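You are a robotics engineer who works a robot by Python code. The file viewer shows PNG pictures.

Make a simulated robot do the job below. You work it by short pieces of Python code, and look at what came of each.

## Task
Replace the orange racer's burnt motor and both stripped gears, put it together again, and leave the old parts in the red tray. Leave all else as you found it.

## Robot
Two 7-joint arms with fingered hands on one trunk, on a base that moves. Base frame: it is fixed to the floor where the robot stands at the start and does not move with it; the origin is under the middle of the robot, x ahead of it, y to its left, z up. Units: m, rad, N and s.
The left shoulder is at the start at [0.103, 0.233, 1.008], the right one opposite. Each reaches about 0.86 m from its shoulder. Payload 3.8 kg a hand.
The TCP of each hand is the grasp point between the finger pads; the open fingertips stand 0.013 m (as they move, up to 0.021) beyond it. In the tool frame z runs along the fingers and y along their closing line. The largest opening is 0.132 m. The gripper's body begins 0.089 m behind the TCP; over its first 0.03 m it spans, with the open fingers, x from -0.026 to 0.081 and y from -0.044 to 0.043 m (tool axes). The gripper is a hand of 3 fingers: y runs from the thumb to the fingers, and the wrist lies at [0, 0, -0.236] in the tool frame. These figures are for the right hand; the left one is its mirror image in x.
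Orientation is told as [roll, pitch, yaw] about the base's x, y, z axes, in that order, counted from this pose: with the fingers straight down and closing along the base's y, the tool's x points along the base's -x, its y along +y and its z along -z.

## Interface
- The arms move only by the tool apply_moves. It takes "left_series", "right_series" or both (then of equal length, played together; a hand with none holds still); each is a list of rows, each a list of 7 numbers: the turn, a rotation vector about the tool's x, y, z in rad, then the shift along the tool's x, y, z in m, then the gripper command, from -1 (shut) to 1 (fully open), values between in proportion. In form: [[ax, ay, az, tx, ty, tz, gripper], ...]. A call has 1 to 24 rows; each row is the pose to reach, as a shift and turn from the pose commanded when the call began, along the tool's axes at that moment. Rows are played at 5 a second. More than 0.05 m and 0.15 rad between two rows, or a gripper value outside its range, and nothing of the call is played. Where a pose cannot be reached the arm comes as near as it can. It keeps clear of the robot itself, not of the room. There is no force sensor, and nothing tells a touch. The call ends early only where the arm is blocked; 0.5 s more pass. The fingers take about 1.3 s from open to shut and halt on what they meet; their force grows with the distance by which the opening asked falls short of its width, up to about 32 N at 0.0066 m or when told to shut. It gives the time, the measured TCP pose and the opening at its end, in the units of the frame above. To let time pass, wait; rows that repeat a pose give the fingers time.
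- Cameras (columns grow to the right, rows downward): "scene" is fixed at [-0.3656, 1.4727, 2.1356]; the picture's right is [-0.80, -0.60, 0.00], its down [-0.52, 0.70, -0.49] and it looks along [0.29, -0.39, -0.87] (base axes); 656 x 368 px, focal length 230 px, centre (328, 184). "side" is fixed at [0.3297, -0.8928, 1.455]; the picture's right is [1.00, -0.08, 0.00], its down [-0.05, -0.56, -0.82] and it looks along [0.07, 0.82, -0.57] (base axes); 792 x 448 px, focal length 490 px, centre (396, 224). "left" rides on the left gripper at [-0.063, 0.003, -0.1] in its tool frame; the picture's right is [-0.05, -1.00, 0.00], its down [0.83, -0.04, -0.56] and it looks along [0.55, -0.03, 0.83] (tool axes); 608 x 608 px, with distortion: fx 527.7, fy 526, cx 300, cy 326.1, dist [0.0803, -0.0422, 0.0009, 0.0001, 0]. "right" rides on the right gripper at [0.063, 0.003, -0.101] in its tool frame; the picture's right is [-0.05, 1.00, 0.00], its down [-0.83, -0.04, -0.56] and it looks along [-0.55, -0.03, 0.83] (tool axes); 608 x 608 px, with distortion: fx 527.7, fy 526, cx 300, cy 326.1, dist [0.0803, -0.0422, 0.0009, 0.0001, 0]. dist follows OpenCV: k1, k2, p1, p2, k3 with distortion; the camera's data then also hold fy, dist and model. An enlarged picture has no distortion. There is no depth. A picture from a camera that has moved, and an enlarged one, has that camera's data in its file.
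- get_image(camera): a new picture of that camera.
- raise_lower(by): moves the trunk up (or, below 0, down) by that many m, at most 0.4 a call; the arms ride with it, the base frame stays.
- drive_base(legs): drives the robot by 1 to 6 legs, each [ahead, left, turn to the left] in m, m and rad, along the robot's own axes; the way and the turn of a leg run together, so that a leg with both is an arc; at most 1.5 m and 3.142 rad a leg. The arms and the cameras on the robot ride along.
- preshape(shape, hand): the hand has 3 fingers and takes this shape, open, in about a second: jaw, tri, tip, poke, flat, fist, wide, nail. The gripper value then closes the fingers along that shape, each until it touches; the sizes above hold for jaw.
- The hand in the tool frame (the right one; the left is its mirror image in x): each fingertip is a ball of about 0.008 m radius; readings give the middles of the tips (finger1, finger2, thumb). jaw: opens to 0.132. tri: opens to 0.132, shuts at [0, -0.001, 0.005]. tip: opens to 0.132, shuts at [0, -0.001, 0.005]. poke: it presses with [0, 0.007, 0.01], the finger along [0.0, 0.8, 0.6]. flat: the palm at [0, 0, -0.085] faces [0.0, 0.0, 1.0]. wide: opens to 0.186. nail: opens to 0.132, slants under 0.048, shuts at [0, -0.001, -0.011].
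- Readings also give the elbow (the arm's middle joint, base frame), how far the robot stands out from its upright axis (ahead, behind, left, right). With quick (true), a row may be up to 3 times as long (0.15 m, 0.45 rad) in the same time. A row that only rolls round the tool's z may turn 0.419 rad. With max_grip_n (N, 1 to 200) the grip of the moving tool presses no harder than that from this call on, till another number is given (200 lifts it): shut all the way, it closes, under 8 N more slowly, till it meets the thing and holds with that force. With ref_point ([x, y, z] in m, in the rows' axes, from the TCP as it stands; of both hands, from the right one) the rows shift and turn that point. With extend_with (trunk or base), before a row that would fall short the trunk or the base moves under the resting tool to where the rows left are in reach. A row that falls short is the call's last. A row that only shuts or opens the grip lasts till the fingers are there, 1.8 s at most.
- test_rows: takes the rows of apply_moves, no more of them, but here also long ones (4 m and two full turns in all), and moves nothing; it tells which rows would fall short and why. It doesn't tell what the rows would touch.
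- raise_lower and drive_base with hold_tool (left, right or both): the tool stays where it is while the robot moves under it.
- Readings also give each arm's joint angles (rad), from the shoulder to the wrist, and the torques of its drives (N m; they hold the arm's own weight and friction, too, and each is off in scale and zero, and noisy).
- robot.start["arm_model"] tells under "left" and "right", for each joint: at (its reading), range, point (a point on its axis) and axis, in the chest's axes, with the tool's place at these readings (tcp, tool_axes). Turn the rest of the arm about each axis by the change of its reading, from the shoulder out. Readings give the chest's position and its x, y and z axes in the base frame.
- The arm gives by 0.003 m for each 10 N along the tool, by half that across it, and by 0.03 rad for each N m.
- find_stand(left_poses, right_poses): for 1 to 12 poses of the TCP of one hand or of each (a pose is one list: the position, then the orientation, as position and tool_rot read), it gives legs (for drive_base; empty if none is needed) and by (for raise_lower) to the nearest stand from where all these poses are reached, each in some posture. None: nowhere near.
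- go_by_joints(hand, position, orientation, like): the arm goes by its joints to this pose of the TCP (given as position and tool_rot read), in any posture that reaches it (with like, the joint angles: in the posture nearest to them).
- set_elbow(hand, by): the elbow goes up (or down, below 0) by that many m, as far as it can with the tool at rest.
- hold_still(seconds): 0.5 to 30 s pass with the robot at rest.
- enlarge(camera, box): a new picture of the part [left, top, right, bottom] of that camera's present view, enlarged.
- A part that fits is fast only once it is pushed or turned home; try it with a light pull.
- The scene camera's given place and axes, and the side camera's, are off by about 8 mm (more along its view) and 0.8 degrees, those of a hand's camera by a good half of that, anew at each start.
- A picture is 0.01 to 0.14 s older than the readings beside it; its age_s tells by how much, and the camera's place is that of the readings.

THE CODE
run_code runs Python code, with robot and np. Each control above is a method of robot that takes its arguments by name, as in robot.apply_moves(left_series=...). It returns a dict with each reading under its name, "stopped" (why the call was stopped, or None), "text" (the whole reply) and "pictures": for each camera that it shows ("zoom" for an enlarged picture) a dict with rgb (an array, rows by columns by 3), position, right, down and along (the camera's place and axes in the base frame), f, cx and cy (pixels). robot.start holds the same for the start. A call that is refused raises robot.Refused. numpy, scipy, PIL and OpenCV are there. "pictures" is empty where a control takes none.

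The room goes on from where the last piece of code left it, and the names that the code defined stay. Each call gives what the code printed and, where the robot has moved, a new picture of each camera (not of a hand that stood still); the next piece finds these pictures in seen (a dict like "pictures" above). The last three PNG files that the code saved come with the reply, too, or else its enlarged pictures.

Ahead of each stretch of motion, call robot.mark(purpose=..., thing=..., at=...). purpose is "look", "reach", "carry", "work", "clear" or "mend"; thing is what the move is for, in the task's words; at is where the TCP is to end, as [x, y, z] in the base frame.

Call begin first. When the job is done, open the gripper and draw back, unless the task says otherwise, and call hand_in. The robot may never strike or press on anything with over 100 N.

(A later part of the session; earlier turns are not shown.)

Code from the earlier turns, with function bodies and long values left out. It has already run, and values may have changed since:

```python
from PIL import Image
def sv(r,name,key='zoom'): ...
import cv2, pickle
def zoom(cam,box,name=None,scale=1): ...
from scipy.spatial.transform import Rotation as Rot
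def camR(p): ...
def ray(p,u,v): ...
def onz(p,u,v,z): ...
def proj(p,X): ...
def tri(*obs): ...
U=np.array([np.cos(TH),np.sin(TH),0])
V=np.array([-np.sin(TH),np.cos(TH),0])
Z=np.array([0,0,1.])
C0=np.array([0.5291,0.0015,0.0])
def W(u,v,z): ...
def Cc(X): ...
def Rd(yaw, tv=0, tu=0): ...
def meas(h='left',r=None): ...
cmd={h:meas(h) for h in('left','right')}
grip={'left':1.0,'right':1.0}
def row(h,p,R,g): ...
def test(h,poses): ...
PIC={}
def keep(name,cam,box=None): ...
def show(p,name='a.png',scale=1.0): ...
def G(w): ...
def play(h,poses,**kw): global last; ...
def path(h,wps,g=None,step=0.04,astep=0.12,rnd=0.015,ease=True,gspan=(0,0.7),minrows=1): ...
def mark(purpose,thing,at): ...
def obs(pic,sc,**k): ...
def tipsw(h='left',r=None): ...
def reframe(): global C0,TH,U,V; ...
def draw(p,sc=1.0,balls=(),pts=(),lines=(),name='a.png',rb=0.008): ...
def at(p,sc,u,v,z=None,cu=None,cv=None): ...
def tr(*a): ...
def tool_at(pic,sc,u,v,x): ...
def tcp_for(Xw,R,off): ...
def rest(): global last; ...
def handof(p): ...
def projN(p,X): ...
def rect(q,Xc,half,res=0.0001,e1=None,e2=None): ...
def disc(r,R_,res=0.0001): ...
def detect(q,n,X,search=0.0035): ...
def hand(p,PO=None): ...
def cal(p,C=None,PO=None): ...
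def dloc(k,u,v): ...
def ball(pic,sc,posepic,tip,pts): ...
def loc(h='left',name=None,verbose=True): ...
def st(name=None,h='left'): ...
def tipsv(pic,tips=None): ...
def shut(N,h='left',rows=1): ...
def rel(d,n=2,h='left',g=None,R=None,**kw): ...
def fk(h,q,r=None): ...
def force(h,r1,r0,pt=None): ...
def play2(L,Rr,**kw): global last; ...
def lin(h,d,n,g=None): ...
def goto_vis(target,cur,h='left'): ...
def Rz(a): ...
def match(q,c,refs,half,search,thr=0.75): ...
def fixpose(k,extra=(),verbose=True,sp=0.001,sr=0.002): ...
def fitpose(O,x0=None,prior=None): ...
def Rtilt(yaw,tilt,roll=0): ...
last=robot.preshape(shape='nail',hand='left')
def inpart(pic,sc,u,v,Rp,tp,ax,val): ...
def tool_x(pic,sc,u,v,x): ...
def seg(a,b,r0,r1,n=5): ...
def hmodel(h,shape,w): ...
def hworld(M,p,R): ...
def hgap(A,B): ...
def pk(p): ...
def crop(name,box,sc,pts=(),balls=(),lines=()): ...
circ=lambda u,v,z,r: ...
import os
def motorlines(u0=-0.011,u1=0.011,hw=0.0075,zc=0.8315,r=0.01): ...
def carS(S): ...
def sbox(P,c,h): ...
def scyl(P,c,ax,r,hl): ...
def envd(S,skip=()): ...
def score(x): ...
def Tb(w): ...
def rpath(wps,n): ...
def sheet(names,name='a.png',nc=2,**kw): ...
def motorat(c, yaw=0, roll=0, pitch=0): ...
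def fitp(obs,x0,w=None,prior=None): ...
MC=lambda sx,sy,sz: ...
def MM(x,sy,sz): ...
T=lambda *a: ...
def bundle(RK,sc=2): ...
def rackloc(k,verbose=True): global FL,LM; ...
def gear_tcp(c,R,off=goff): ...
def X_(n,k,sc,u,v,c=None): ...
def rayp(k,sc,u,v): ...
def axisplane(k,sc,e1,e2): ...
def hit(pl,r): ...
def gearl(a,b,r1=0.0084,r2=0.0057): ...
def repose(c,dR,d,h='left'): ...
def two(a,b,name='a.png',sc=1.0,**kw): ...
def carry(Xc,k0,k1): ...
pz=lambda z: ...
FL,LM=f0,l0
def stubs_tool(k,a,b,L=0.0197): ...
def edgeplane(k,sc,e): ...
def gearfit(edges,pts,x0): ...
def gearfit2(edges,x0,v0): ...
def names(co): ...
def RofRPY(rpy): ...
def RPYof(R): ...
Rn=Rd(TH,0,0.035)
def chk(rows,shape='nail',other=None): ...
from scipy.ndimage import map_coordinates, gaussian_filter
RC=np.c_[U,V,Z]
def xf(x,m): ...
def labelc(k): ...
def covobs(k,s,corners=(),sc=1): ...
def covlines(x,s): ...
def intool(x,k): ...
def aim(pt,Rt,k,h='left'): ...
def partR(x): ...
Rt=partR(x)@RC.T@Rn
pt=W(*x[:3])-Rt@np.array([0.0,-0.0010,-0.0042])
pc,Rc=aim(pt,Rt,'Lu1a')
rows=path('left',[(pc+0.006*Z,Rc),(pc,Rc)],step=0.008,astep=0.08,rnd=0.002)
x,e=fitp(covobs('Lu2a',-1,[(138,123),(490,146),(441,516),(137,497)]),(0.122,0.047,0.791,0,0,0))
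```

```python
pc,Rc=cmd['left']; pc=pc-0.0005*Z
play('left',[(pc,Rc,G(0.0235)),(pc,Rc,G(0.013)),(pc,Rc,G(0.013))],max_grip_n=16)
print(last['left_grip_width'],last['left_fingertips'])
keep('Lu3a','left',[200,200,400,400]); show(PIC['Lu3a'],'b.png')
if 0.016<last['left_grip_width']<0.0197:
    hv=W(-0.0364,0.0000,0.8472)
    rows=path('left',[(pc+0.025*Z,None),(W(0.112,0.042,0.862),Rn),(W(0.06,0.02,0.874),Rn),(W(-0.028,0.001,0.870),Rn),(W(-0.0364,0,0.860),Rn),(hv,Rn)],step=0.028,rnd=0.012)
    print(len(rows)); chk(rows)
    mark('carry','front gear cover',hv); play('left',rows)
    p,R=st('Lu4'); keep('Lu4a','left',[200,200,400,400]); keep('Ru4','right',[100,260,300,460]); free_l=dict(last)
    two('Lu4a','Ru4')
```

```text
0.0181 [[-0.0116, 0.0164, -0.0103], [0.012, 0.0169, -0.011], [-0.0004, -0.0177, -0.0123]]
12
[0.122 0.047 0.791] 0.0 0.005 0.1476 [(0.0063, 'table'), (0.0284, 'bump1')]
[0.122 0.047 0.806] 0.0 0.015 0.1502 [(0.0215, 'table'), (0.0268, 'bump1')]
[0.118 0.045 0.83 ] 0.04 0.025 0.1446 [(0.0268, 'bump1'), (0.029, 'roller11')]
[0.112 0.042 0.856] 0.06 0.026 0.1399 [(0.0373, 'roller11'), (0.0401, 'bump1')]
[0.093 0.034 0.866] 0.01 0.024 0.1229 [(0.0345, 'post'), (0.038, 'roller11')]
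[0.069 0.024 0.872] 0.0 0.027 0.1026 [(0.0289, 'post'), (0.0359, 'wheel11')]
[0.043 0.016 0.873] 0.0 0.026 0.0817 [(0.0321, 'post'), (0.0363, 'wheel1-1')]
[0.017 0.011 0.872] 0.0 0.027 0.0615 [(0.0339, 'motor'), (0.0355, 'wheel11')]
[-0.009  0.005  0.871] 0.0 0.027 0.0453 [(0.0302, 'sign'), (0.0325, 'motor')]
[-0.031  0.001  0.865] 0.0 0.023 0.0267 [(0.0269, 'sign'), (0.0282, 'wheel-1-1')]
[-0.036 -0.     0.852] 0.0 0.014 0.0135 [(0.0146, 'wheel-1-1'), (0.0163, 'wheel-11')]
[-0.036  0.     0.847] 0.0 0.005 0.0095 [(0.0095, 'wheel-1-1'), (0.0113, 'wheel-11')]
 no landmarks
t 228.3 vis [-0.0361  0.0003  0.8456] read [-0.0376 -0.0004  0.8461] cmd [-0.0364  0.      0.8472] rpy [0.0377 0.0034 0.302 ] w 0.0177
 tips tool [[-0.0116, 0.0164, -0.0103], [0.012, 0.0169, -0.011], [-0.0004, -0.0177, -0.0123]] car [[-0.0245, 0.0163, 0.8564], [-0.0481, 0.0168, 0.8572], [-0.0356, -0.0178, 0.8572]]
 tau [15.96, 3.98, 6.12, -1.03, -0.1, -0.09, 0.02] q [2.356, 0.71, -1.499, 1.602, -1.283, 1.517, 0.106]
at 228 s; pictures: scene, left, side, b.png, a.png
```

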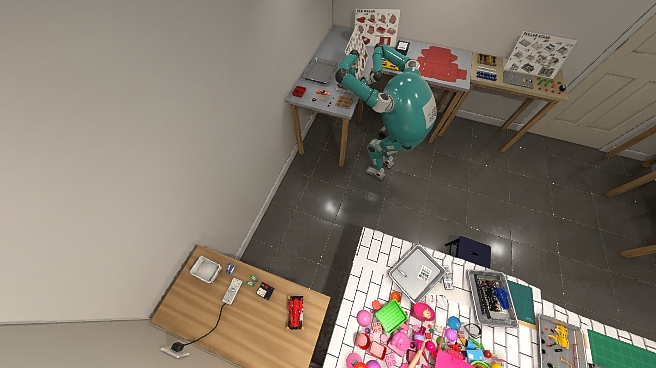

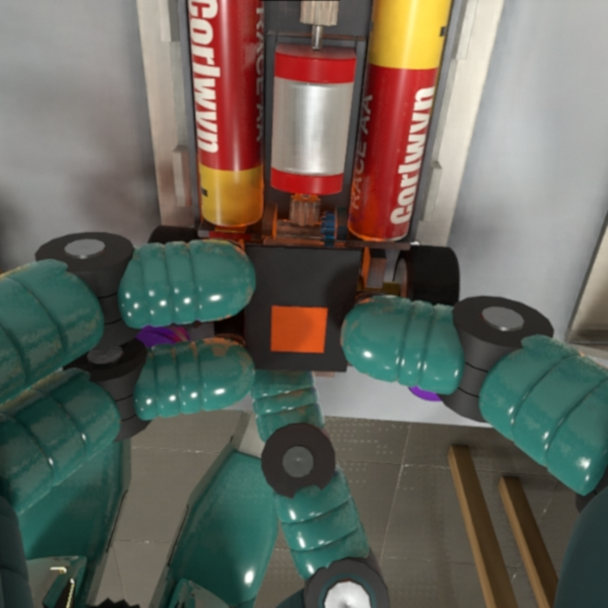

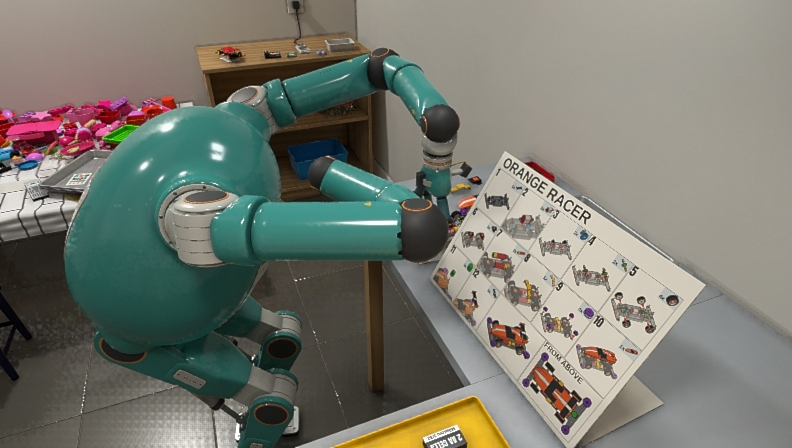

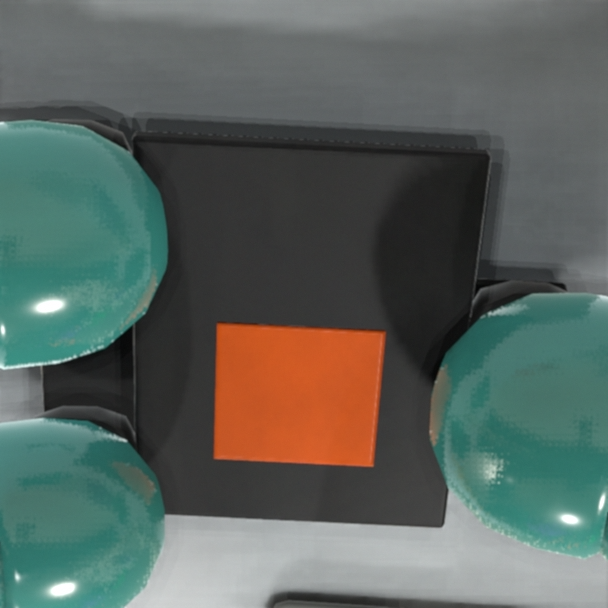

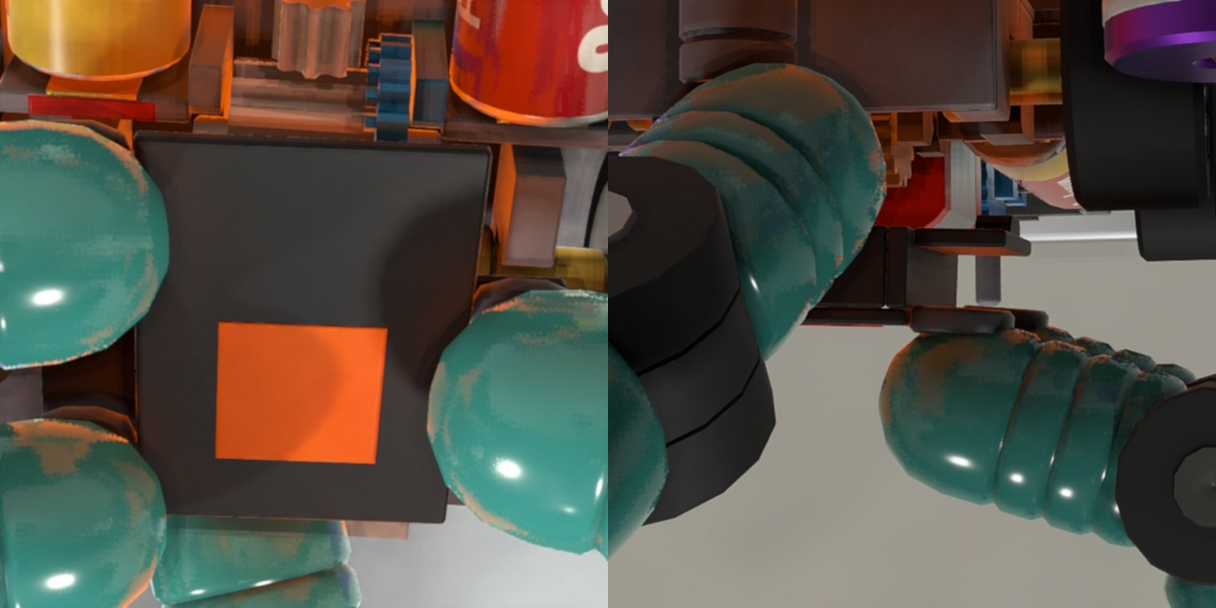

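```python
keep('Lu4b','left',[140,0,500,360]); keep('Lu4c','left',[200,130,400,330])
for k in ('Lf1','Lf2','Lf3','Lf4'):
    print(k,end=''); fixpose(k); print(Cc(hand(k)[0]))
ims=[crop(k,(140,0,500,360),2.0) for k in ('Lf2','Lf3','Lf4','Lu4')]
Image.fromarray(np.vstack([np.hstack(ims[:2]),np.hstack(ims[2:])])).save('a.png')
Image.fromarray(crop('Lu4b',(0,0,608,608),2)).save('b.png')
```

```text
Lf1 marks ['hfM1'] res [0.1 0.1] corr [ 0.0003  0.0003 -0.      0.0005 -0.0005 -0.    ]
[-0.0357  0.      0.8615]
Lf2 marks ['hfM1'] res [0.1 0.1] corr [ 0.0004  0.0003 -0.0001  0.0006 -0.0007 -0.    ]
[-0.0378 -0.0004  0.8359]
Lf3 no landmarks
[-0.036   0.0017  0.837 ]
Lf4 no landmarks
[-0.0374  0.0016  0.8442]
at 228 s; pictures: a.png, _t.png, b.png
```

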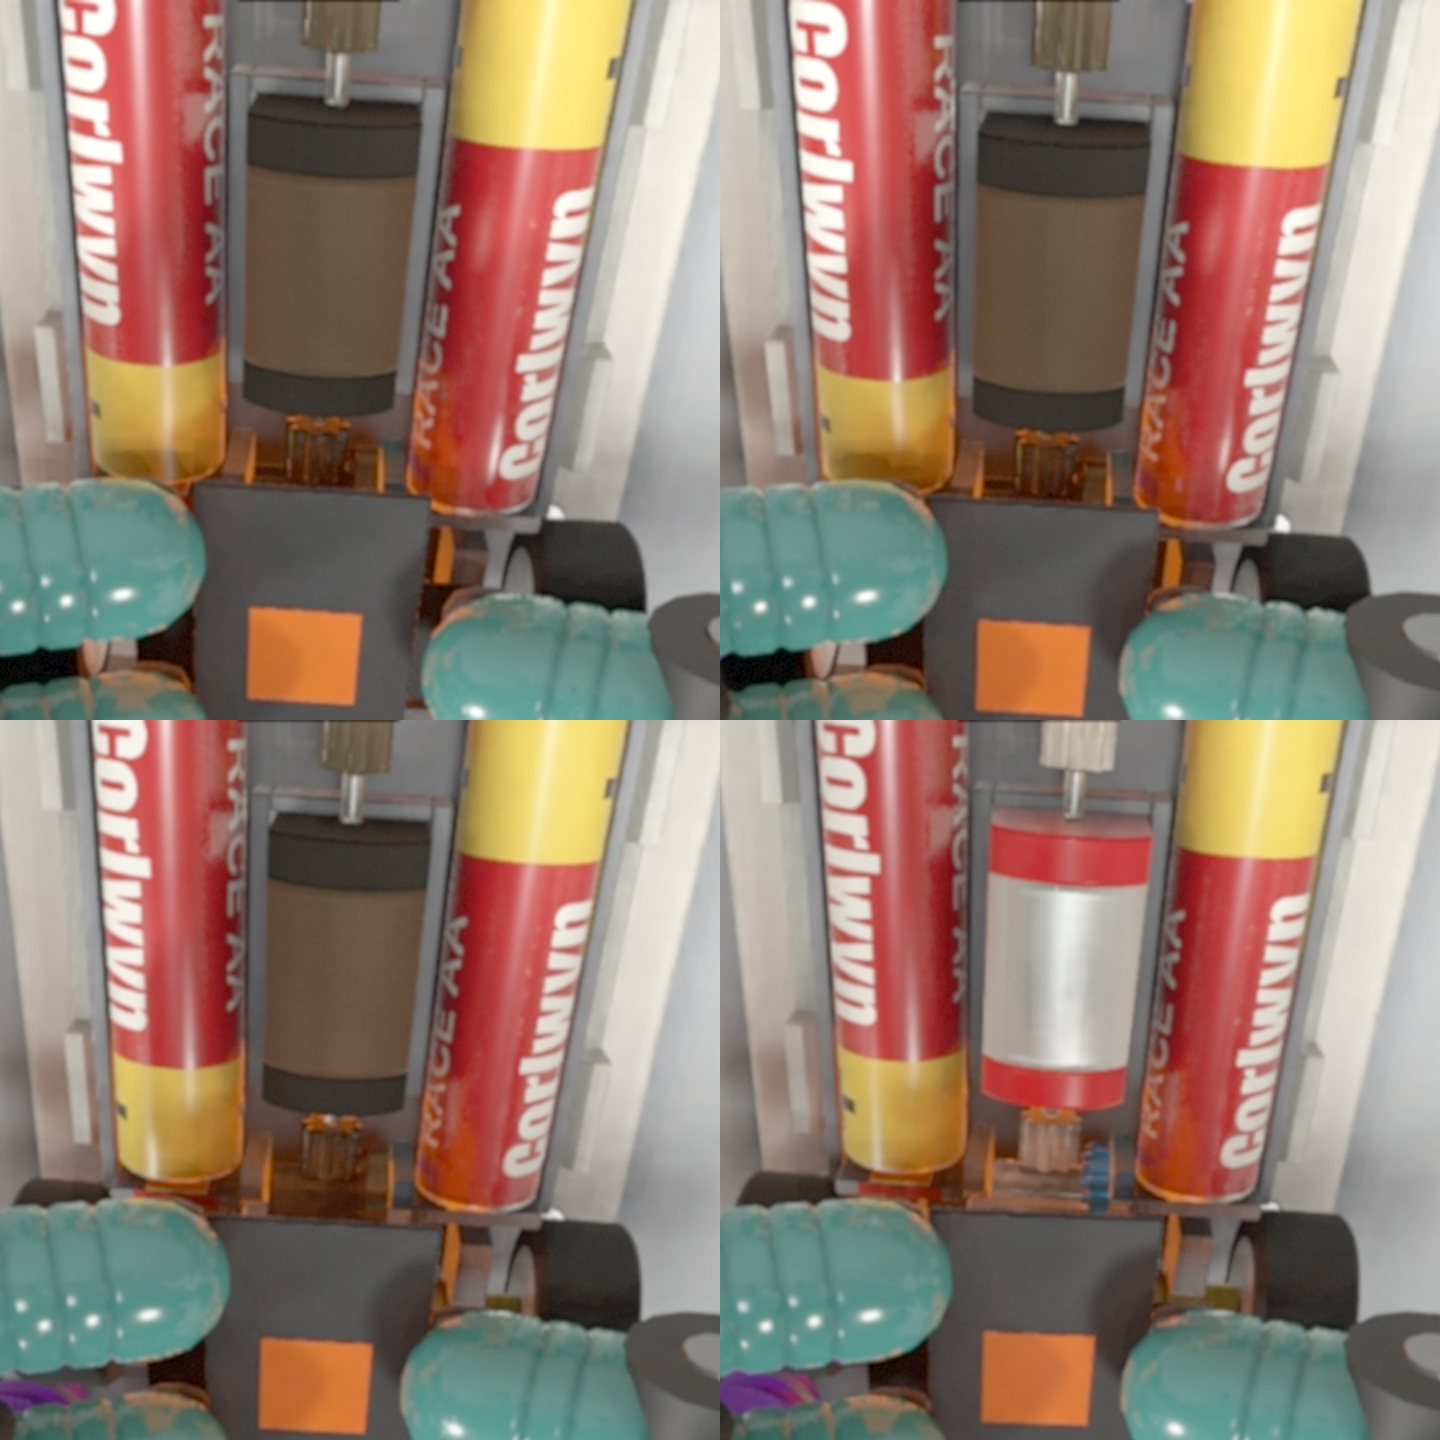

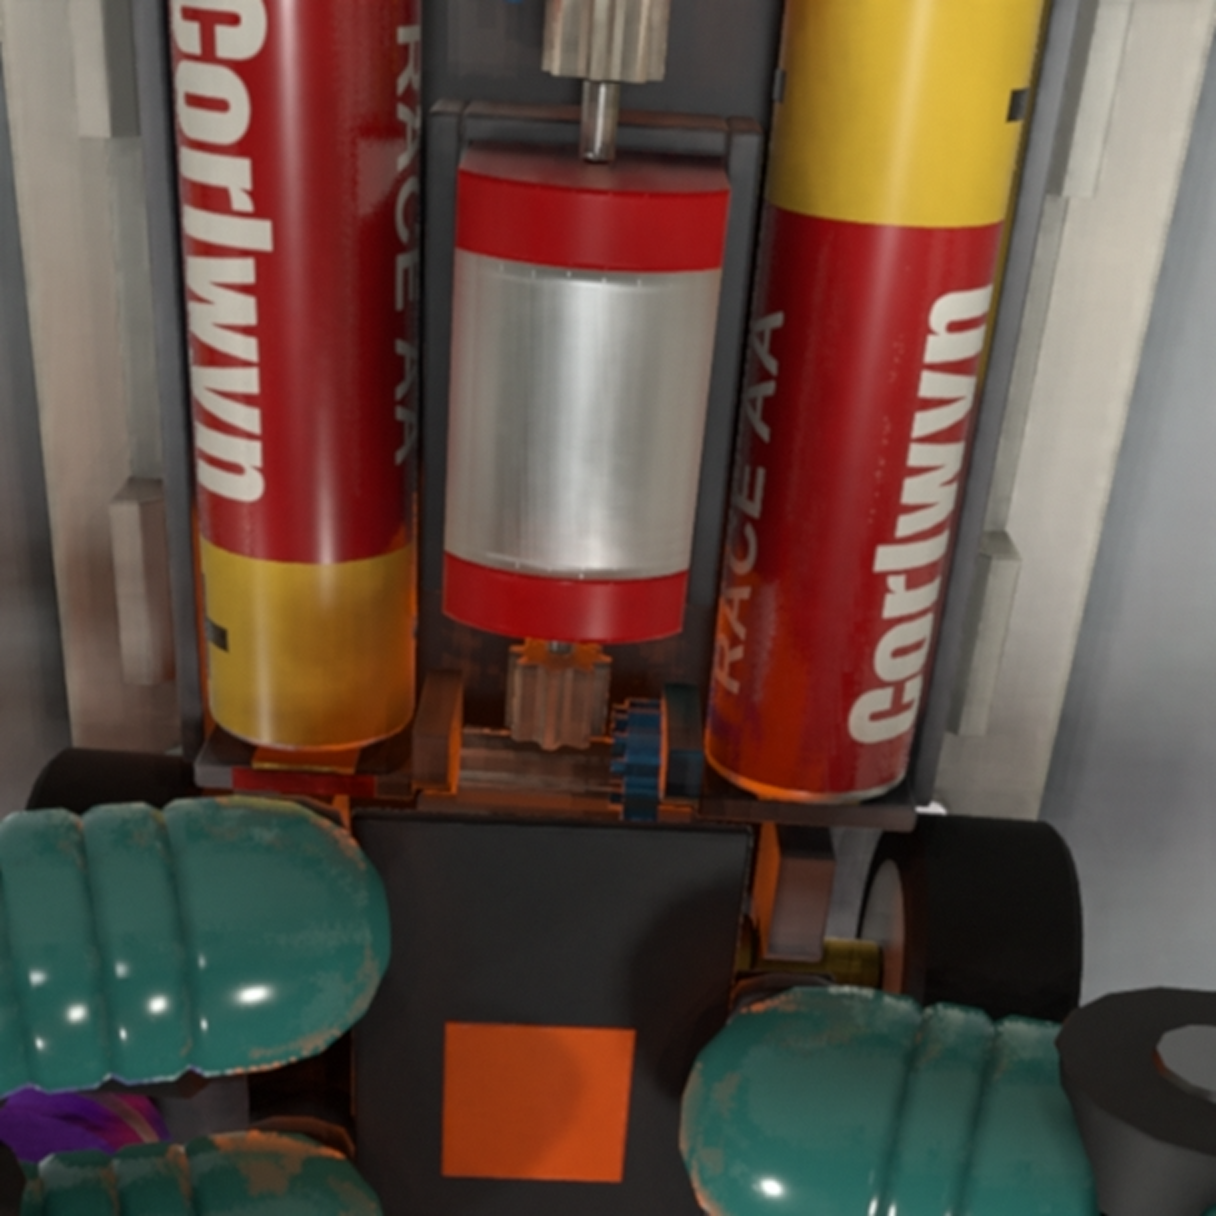

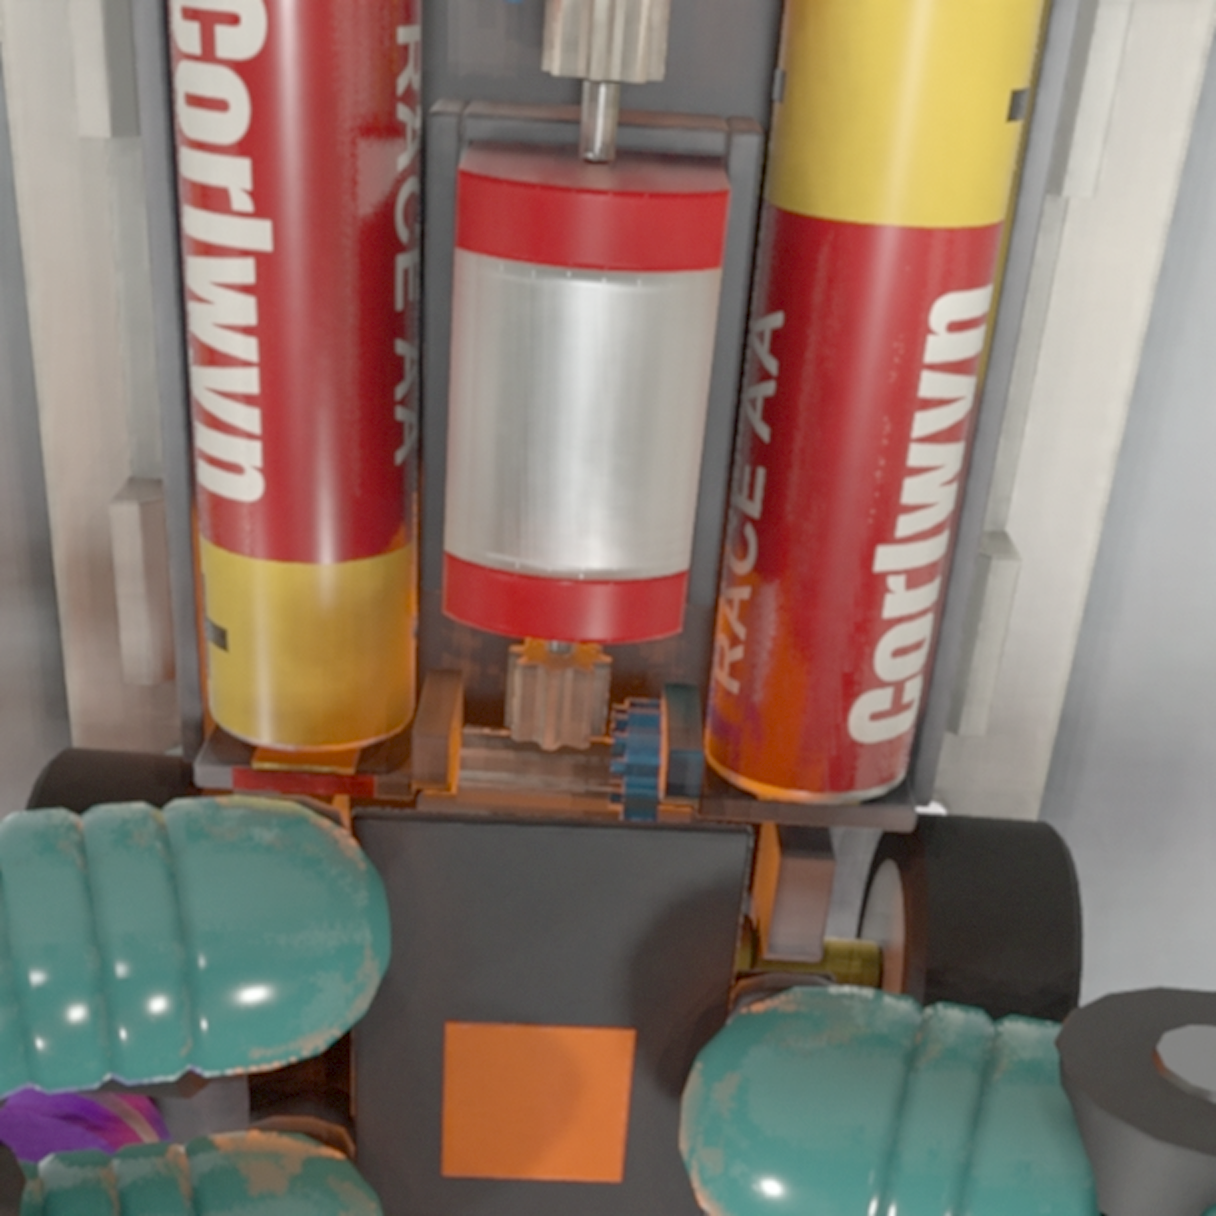

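```python
def oncell(k,u,v,s):
    o,d=ray(cal(k),u,v); o=Cc(o); d=RC.T@d; a=d[1:]; b=o[1:]-np.array([s*0.0175,0.8295])
    A=a@a; Bq=a@b; Cq=b@b-0.007**2; D=Bq*Bq-A*Cq; t=(-Bq-np.sqrt(max(D,0)))/A; return tuple(o+t*d)
CF={}
for n,(u,v,s) in dict(pn=(192,155,1),pl=(192,82,1),pm=(189,204,1),po=(186,45,1),mC=(400,233,-1),mn=(425,103,-1),mm=(444,34,-1),mA=(365,110,-1),ml=(410,175,-1)).items():
    CF[n]=(oncell('Lf2',u,v,s),['Lf2'],0.0022)
for n,(u,v,z) in dict(cP=(260,35,0.829),cM=(359,39,0.829),wM=(407,262,0.835),bP=(262,222,0.834),bM=(338,226,0.834)).items():
    CF[n]=(tuple(at('Lf2',1,u,v,z=z)),['Lf2'],0.0018)
for n,c in CF.items(): print(n,np.round(c[0],4))
FL.clear(); FL.update(CF)
for k in ('Lf3','Lf4','Lu4'):
    print(k,end=''); fixpose(k); print(Cc(hand(k)[0]),RPYof(hand(k)[1]))
for k,x0,cs in (('Lf2a',(-0.036,0,0.843,0,0,0),[(177,85),(416,100),(385,351),None]),('Lf3a',(-0.036,0,0.843,0,0,0),[(132,149),(485,172),(437,541),None]),('Lf4a',(-0.036,0,0.85,0,0,0),[(131,146),(487,167),(443,536),None]),('Lu4a',(-0.036,0,0.85,0,0,0),[(137,137),(491,150),(444,522),None])):
    x,e=fitp(covobs(k,-1,cs),x0); print(k,x.round(4),e,intool(x,k))
    x,e=fitp(covobs(k,-1,cs),x0,prior=[1,1,1,.003,.003,1]); print('   level',x.round(4),e.max(),intool(x,k))
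Image.fromarray(crop('Lu4a',(0,0,608,608),2,lines=covlines(x,-1))).save('a.png'); os.remove('_t.png')
```

```text
pn [-0.0062  0.0202  0.836 ]
pl [0.0065 0.0192 0.8363]
pm [-0.0164  0.0217  0.8351]
po [0.0121 0.0198 0.8361]
mC [-0.02   -0.0218  0.835 ]
mn [ 0.005  -0.0223  0.8346]
mm [ 0.0155 -0.0239  0.8324]
mA [ 0.0031 -0.0118  0.8336]
ml [-0.0079 -0.0218  0.835 ]
cP [0.0136 0.008  0.829 ]
cM [ 0.0138 -0.0097  0.829 ]
wM [-0.0266 -0.0244  0.835 ]
bP [-0.0197  0.0069  0.834 ]
bM [-0.0196 -0.009   0.834 ]
Lf3 marks ['pn', 'pl', 'pm', 'po', 'mC', 'mn', 'mm', 'mA', 'ml', 'cM', 'wM', 'bP', 'bM'] res [0.5 0.6 0.6] corr [-0.0001  0.0003  0.0004  0.0011 -0.0003  0.0013]
[-0.0364  0.0006  0.8357] [ 0.0304 -0.003   0.2988]
Lf4 marks ['pn', 'pl', 'pm', 'po', 'mC', 'mn', 'mm', 'mA', 'ml', 'cP', 'cM', 'wM', 'bP', 'bM'] res [0.8 1.3 2.4] corr [ 0.0005  0.0006 -0.0004  0.0006 -0.0007  0.001 ]
[-0.0372  0.0009  0.8429] [ 0.0317 -0.0054  0.2991]
Lu4 marks ['pn', 'pl', 'po', 'mC', 'mn', 'mm', 'mA', 'ml', 'cM', 'wM', 'bP', 'bM'] res [2.4 2.8 3.2] corr [ 0.0004 -0.0015  0.0043 -0.0006  0.001   0.0002]
[-0.037   0.0011  0.846 ] [0.0365 0.0031 0.2976]
Lf2a [-0.037  -0.0004  0.8413  0.0025  0.0087 -0.0078] [0.05 0.02 0.01 0.05 0.07 0.01 0.07] (array([-0.0008,  0.0002, -0.0054]), array([ 0.008,  0.012, -0.007]))
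   level [-0.0369 -0.0004  0.8415  0.      0.0006 -0.0078] 0.11 (array([-0.0009,  0.0002, -0.0057]), array([ 0.005,  0.004, -0.007]))
Lf3a [-0.0373 -0.0005  0.841   0.0034  0.0111 -0.0093] [0.11 0.06 0.02 0.05 0.11 0.02 0.09] (array([ 0.0008, -0.0009, -0.0053]), array([ 0.008,  0.014, -0.008]))
   level [-0.0371 -0.0005  0.8413  0.0001  0.0008 -0.0092] 0.16 (array([ 0.0006, -0.0009, -0.0056]), array([ 0.005,  0.004, -0.008]))
Lf4a [-0.0376 -0.0004  0.8485  0.001  -0.0019  0.0017] [0.02 0.04 0.06 0.05 0.06 0.02 0.12] (array([ 0.0003, -0.0011, -0.0056]), array([0.004, 0.004, 0.003]))
   level [-0.0376 -0.0004  0.8484  0.0001 -0.0002  0.002 ] 0.12 (array([ 0.0004, -0.0011, -0.0056]), array([0.003, 0.005, 0.003]))
Lu4a [-0.0369 -0.0005  0.8507  0.0568  0.0181 -0.0048] [0.05 0.09 0.03 0.04 0.06 0.06 0.05] (array([-0.0001, -0.0014, -0.0048]), array([ 0.055,  0.015, -0.002]))
   level [-0.0369 -0.0005  0.8507  0.0027  0.0009  0.0043] 0.31 (array([-0.0002, -0.0013, -0.0048]), array([ 0.001, -0.002,  0.007]))
at 228 s; pictures: a.png
```

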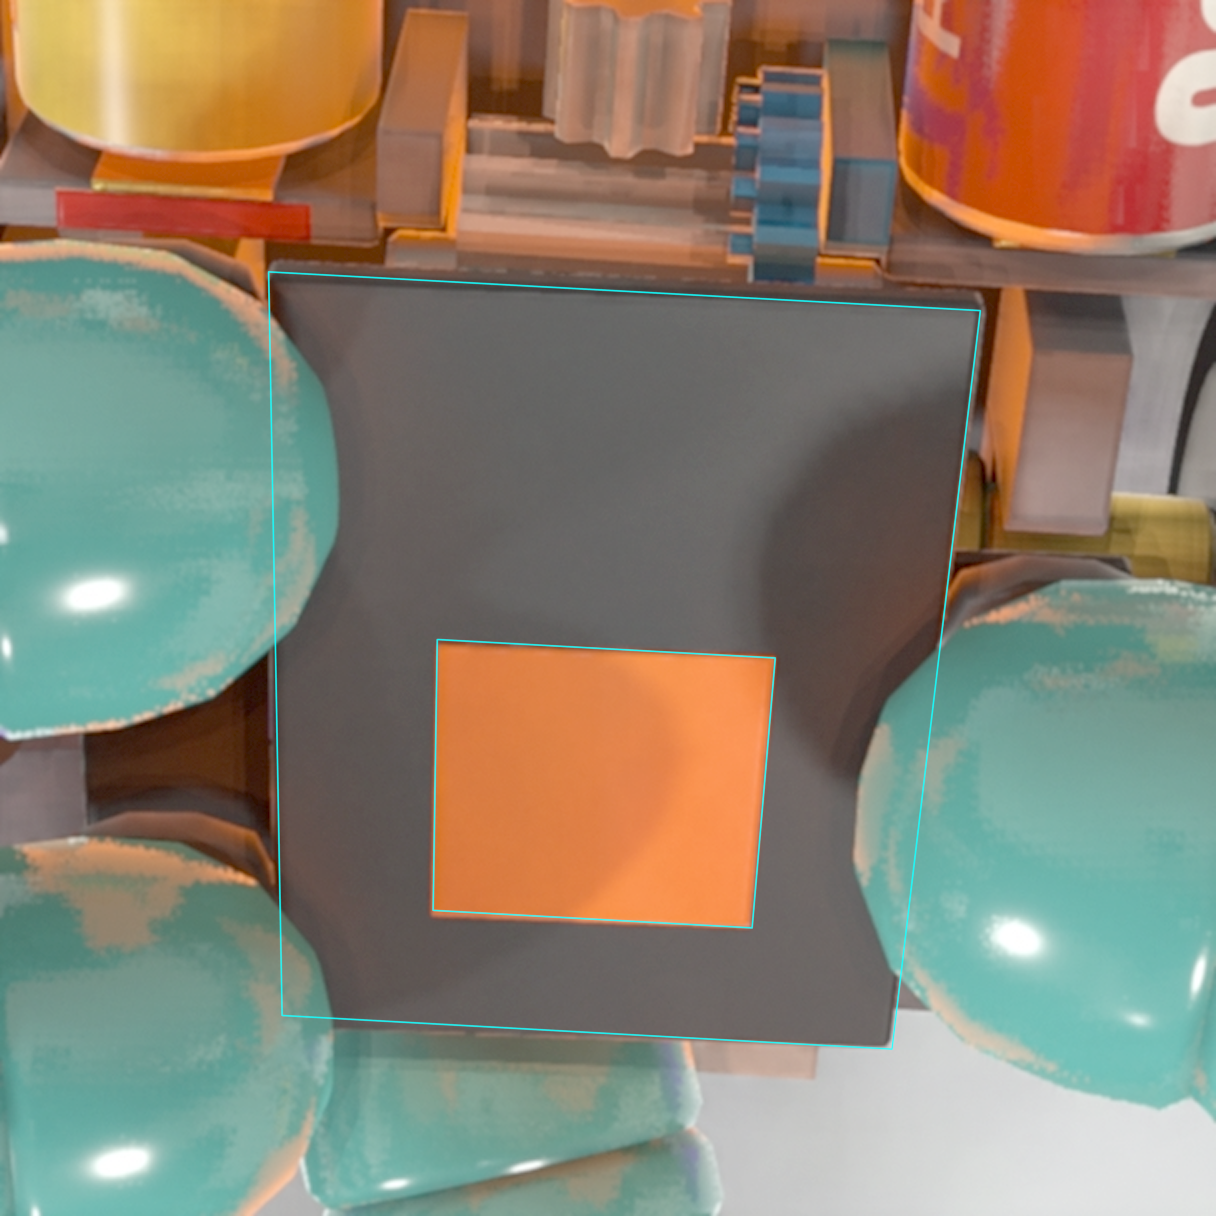

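```python
for k in ('Rf1','Rf2','Rf4','Ru4','Rn9','Rn9a','Rn7a'): print(k,PIC[k]['rgb'].shape,round(PIC[k]['f']),round(PIC[k]['cx']),round(PIC[k]['cy']),Cc(PIC[k]['position']).round(4))
def face(k,cu,v0,v1,z0,z1,res=0.00005,gam=0.55):
    q=cal(k); vs=np.arange(v1,v0,-res); zs=np.arange(z1,z0,-res)
    Xs=C0+cu*U+vs[None,:,None]*V+zs[:,None,None]*Z; uv=projN(q,Xs).astype(np.float32)
    im=cv2.remap(q['rgb'],uv[...,0],uv[...,1],cv2.INTER_CUBIC,borderValue=(0,0,0)); return (255*(im/255.)**gam).astype(np.uint8)
keep('Ru4b','right',[140,290,260,410])
ims=[face(k,-0.0517,-0.002,0.03,0.826,0.858) for k in ('Rf1','Rf2','Rf4','Ru4b')]
Image.fromarray(np.vstack([np.hstack(ims[:2]),np.hstack(ims[2:])])).save('a.png')
```

```text
Rf1 (608, 608, 3) 528 300 326 [-0.1837  0.0437  0.8576]
Rf2 (608, 608, 3) 1150 433 231 [-0.1855  0.0442  0.8558]
Rf4 (608, 608, 3) 1150 433 231 [-0.1857  0.0446  0.856 ]
Ru4 (608, 608, 3) 1606 605 202 [-0.1845  0.043   0.8581]
Rn9 (608, 608, 3) 528 300 326 [-0.1606  0.0103  0.8903]
Rn9a (608, 608, 3) 2468 -414 262 [-0.1606  0.0103  0.8903]
Rn7a (608, 608, 3) 1890 250 130 [-0.1605  0.0103  0.8902]
at 228 s; pictures: a.png
```

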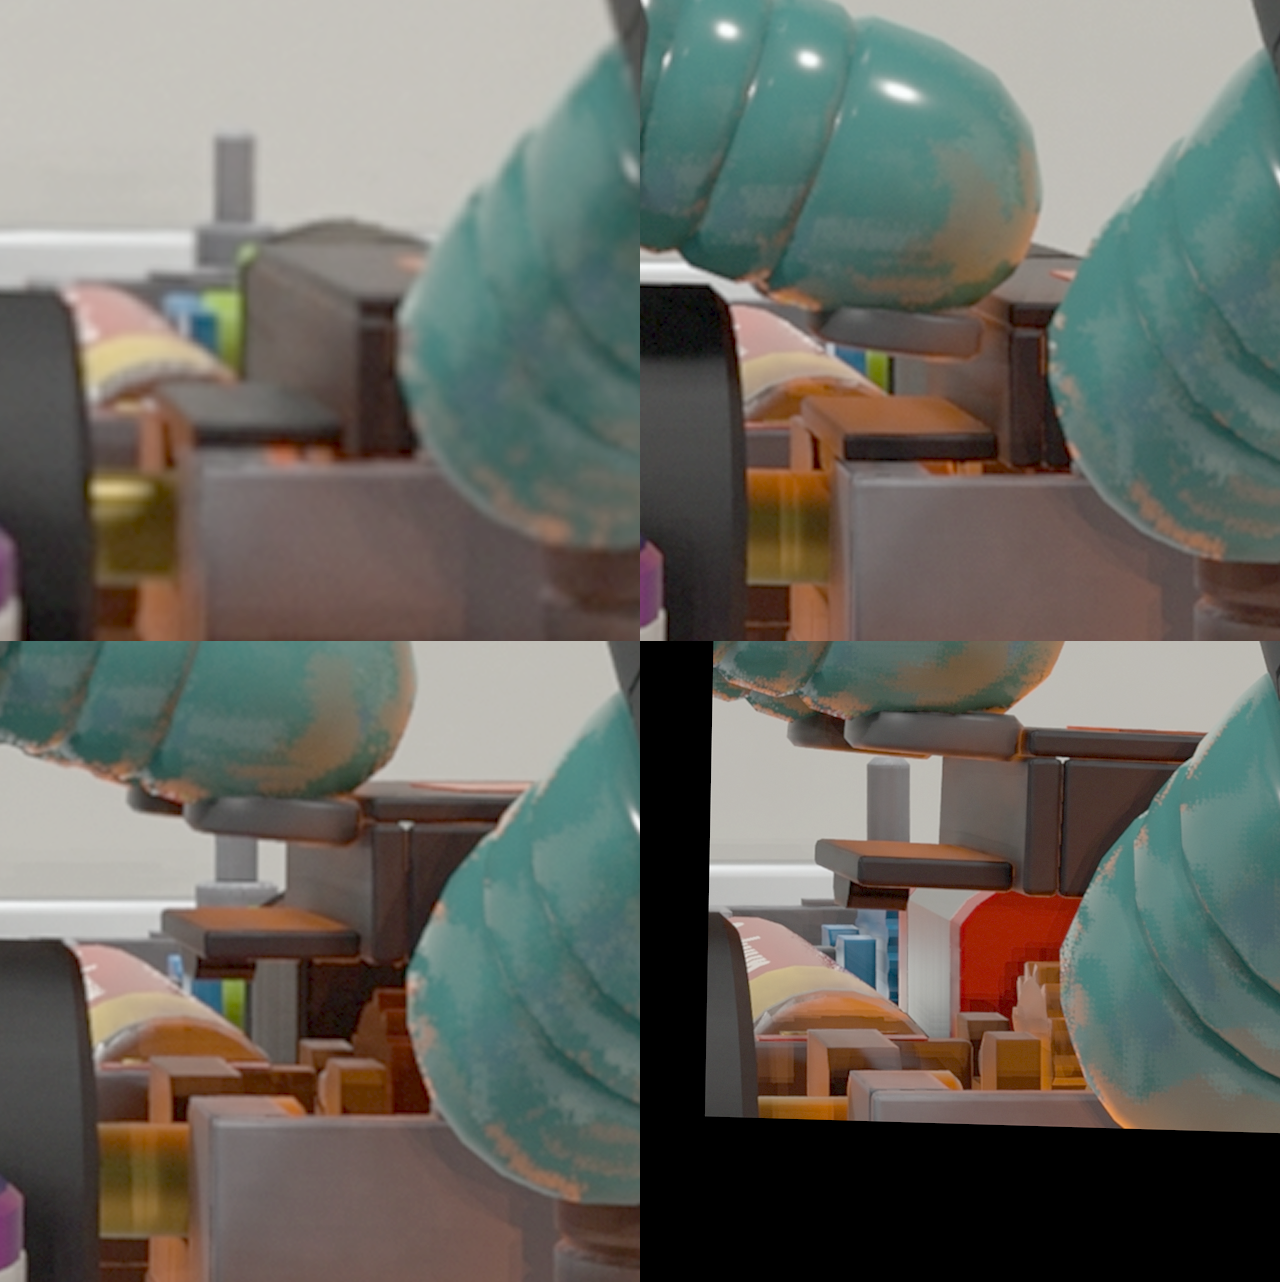

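```python
dR=Rot.from_rotvec(-0.045*U-0.007*V-0.003*Z).as_matrix()
p1,R1=repose((-0.0369,-0.0005,0.8507),dR,(-0.0002,0.0,-0.0095))
mark('carry','front gear cover',p1)
rows=path('left',[(p1+0.006*Z,R1),(p1,R1)],step=0.005,astep=0.06,rnd=0.001,minrows=4); print(len(rows))
play('left',rows)
p,R=st('Lu5'); print(force('left',last,free_l)); keep('Lu5a','left',[200,200,400,400]); keep('Ru5','right',[140,270,260,390])
Image.fromarray(np.hstack([crop('Lu5a',(0,0,608,608),640/608)[:640,:640],face('Ru5',-0.0517,-0.002,0.03,0.826,0.858)[:640,:640],face('Rf2',-0.0517,-0.002,0.03,0.826,0.858)[:640,:640]])).save('a.png'); os.remove('_t.png')
```

```text
4
 marks ['pn', 'pl', 'pm', 'po', 'mC', 'mn', 'mm', 'mA', 'ml', 'cM', 'wM', 'bP'] res [1.8 2.3 2.5] corr [ 0.0001 -0.0009  0.003  -0.0002  0.0004 -0.    ]
t 229.3 vis [-0.0368  0.0002  0.8378] read [-0.0367 -0.001   0.8379] cmd [-0.0366 -0.0002  0.8377] rpy [-0.0142 -0.0073  0.2977] w 0.0177
 tips tool [[-0.0116, 0.0164, -0.0103], [0.012, 0.0169, -0.011], [-0.0004, -0.0177, -0.0123]] car [[-0.0253, 0.0167, 0.848], [-0.0489, 0.0173, 0.8485], [-0.0366, -0.0174, 0.8504]]
 tau [14.65, 4.21, 5.16, -0.44, 0.14, -0.05, 0.03] q [2.353, 0.744, -1.518, 1.655, -1.302, 1.442, 0.12]
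[-0.9  0.4 -2.5]
at 229 s; pictures: scene, left, side, a.png
```

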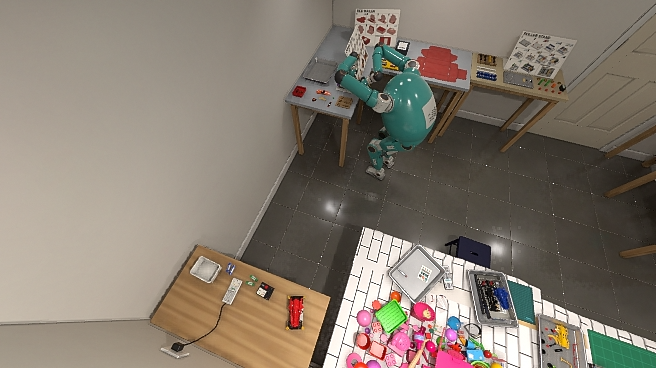

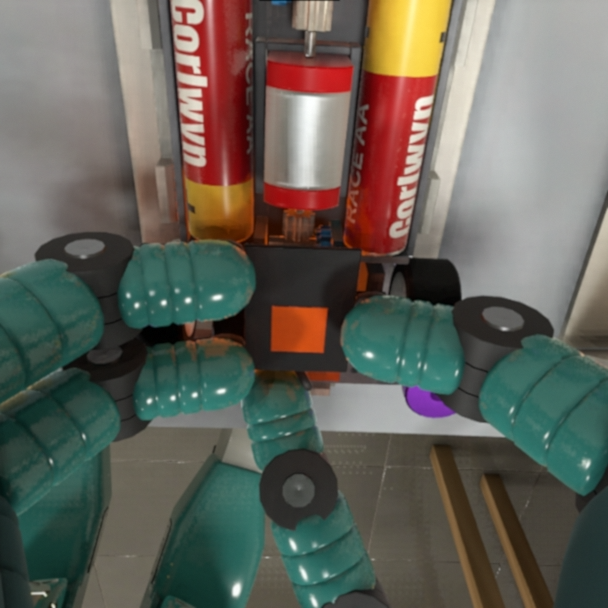

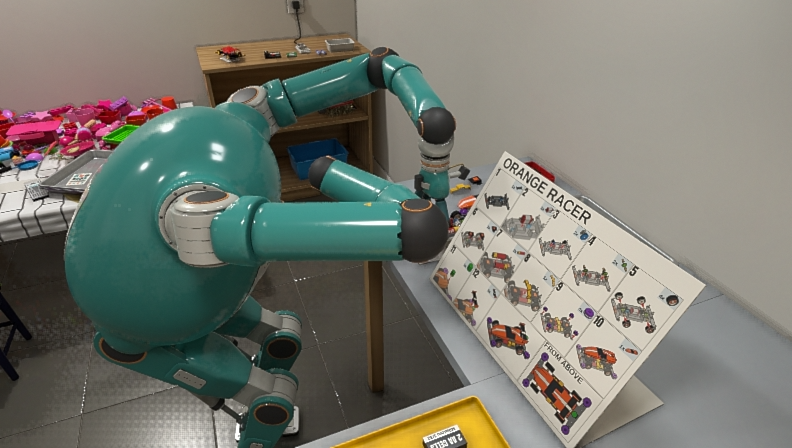

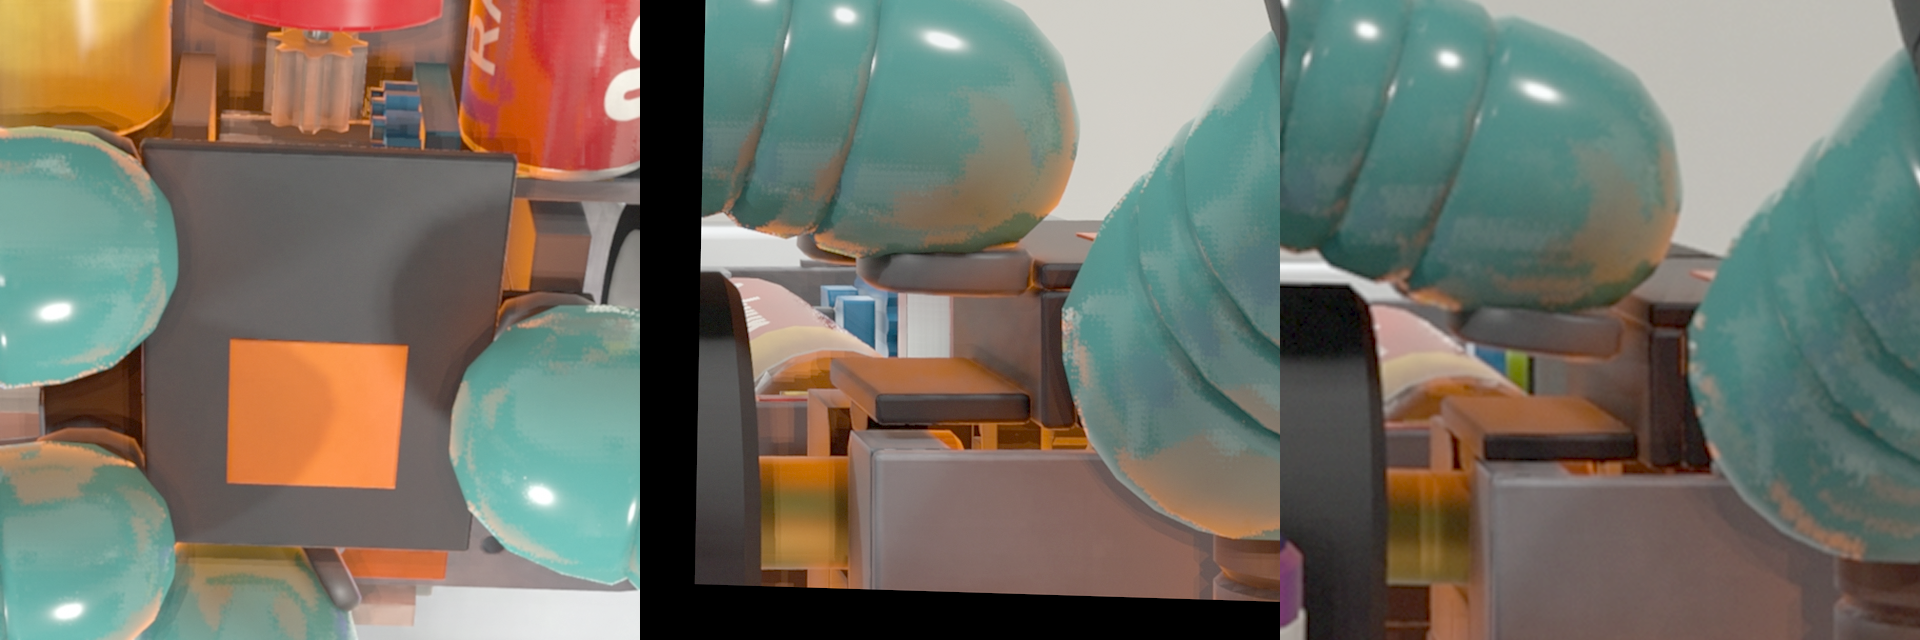

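```python
x,e=fitp(covobs('Lu5a',-1,[(137,137),(491,150),(444,522),None]),(-0.036,0,0.843,0,0,0)); print(x.round(4),e,intool(x,'Lu5a'))
mark('work','front gear cover',cmd['left'][0]-0.004*Z)
pa0,Ra0=cmd['left']
play('left',[(pa0+0.0003*V-d*Z,Ra0,grip['left']) for d in (0.001,0.0025,0.004)])
p,R=st('Lu6'); print(force('left',last,free_l)); keep('Lu6a','left',[200,200,400,400]); keep('Ru6','right',[140,270,260,390])
def fsheet(a,b,c,name='a.png'):
    Image.fromarray(np.hstack([crop(a,(0,0,608,608),640/608)[:640,:640],face(b,-0.0517,-0.002,0.03,0.826,0.858)[:640,:640],face(c,-0.0517,-0.002,0.03,0.826,0.858)[:640,:640]])).save(name); os.remove('_t.png')
fsheet('Lu6a','Ru6','Rf2')
x,e=fitp(covobs('Lu6a',-1),(-0.036,0,0.843,0,0,0),prior=[1,1,1,.02,.02,1]); print(x.round(4),e,intool(x,'Lu6a'))
```

```text
[-0.0367 -0.0011  0.8427  0.0099  0.0089 -0.0055] [0.06 0.08 0.03 0.03 0.06 0.05 0.05] (array([-0.0001, -0.0014, -0.0048]), array([ 0.059,  0.016, -0.002]))
 marks ['pn', 'pl', 'pm', 'po', 'mC', 'mn', 'mm', 'mA', 'ml', 'cM', 'wM', 'bP'] res [2.3 2.6 3. ] corr [ 0.0002 -0.0005  0.0033  0.0008  0.0001  0.0009]
t 230.3 vis [-0.0368  0.0008  0.8369] read [-0.0367  0.0005  0.8383] cmd [-0.0366  0.0001  0.8337] rpy [-0.0159 -0.0093  0.2979] w 0.0177
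 tips tool [[-0.0116, 0.0164, -0.0103], [0.012, 0.0174, -0.0114], [-0.0004, -0.0177, -0.0123]] car [[-0.0252, 0.0173, 0.8471], [-0.0488, 0.0184, 0.8479], [-0.0365, -0.0167, 0.8495]]
 tau [11.75, 2.8, 3.25, -0.22, 0.15, -0.19, 0.0] q [2.349, 0.745, -1.518, 1.658, -1.306, 1.44, 0.122]
[-0.9 -0.3 -9. ]
[-0.0366 -0.0005  0.8423 -0.0006  0.0015 -0.0022] [0.01 0.01 0.01 0.01] (array([-0.0002, -0.0013, -0.0053]), array([0.05 , 0.011, 0.001]))
at 230 s; pictures: scene, side, a.png
```

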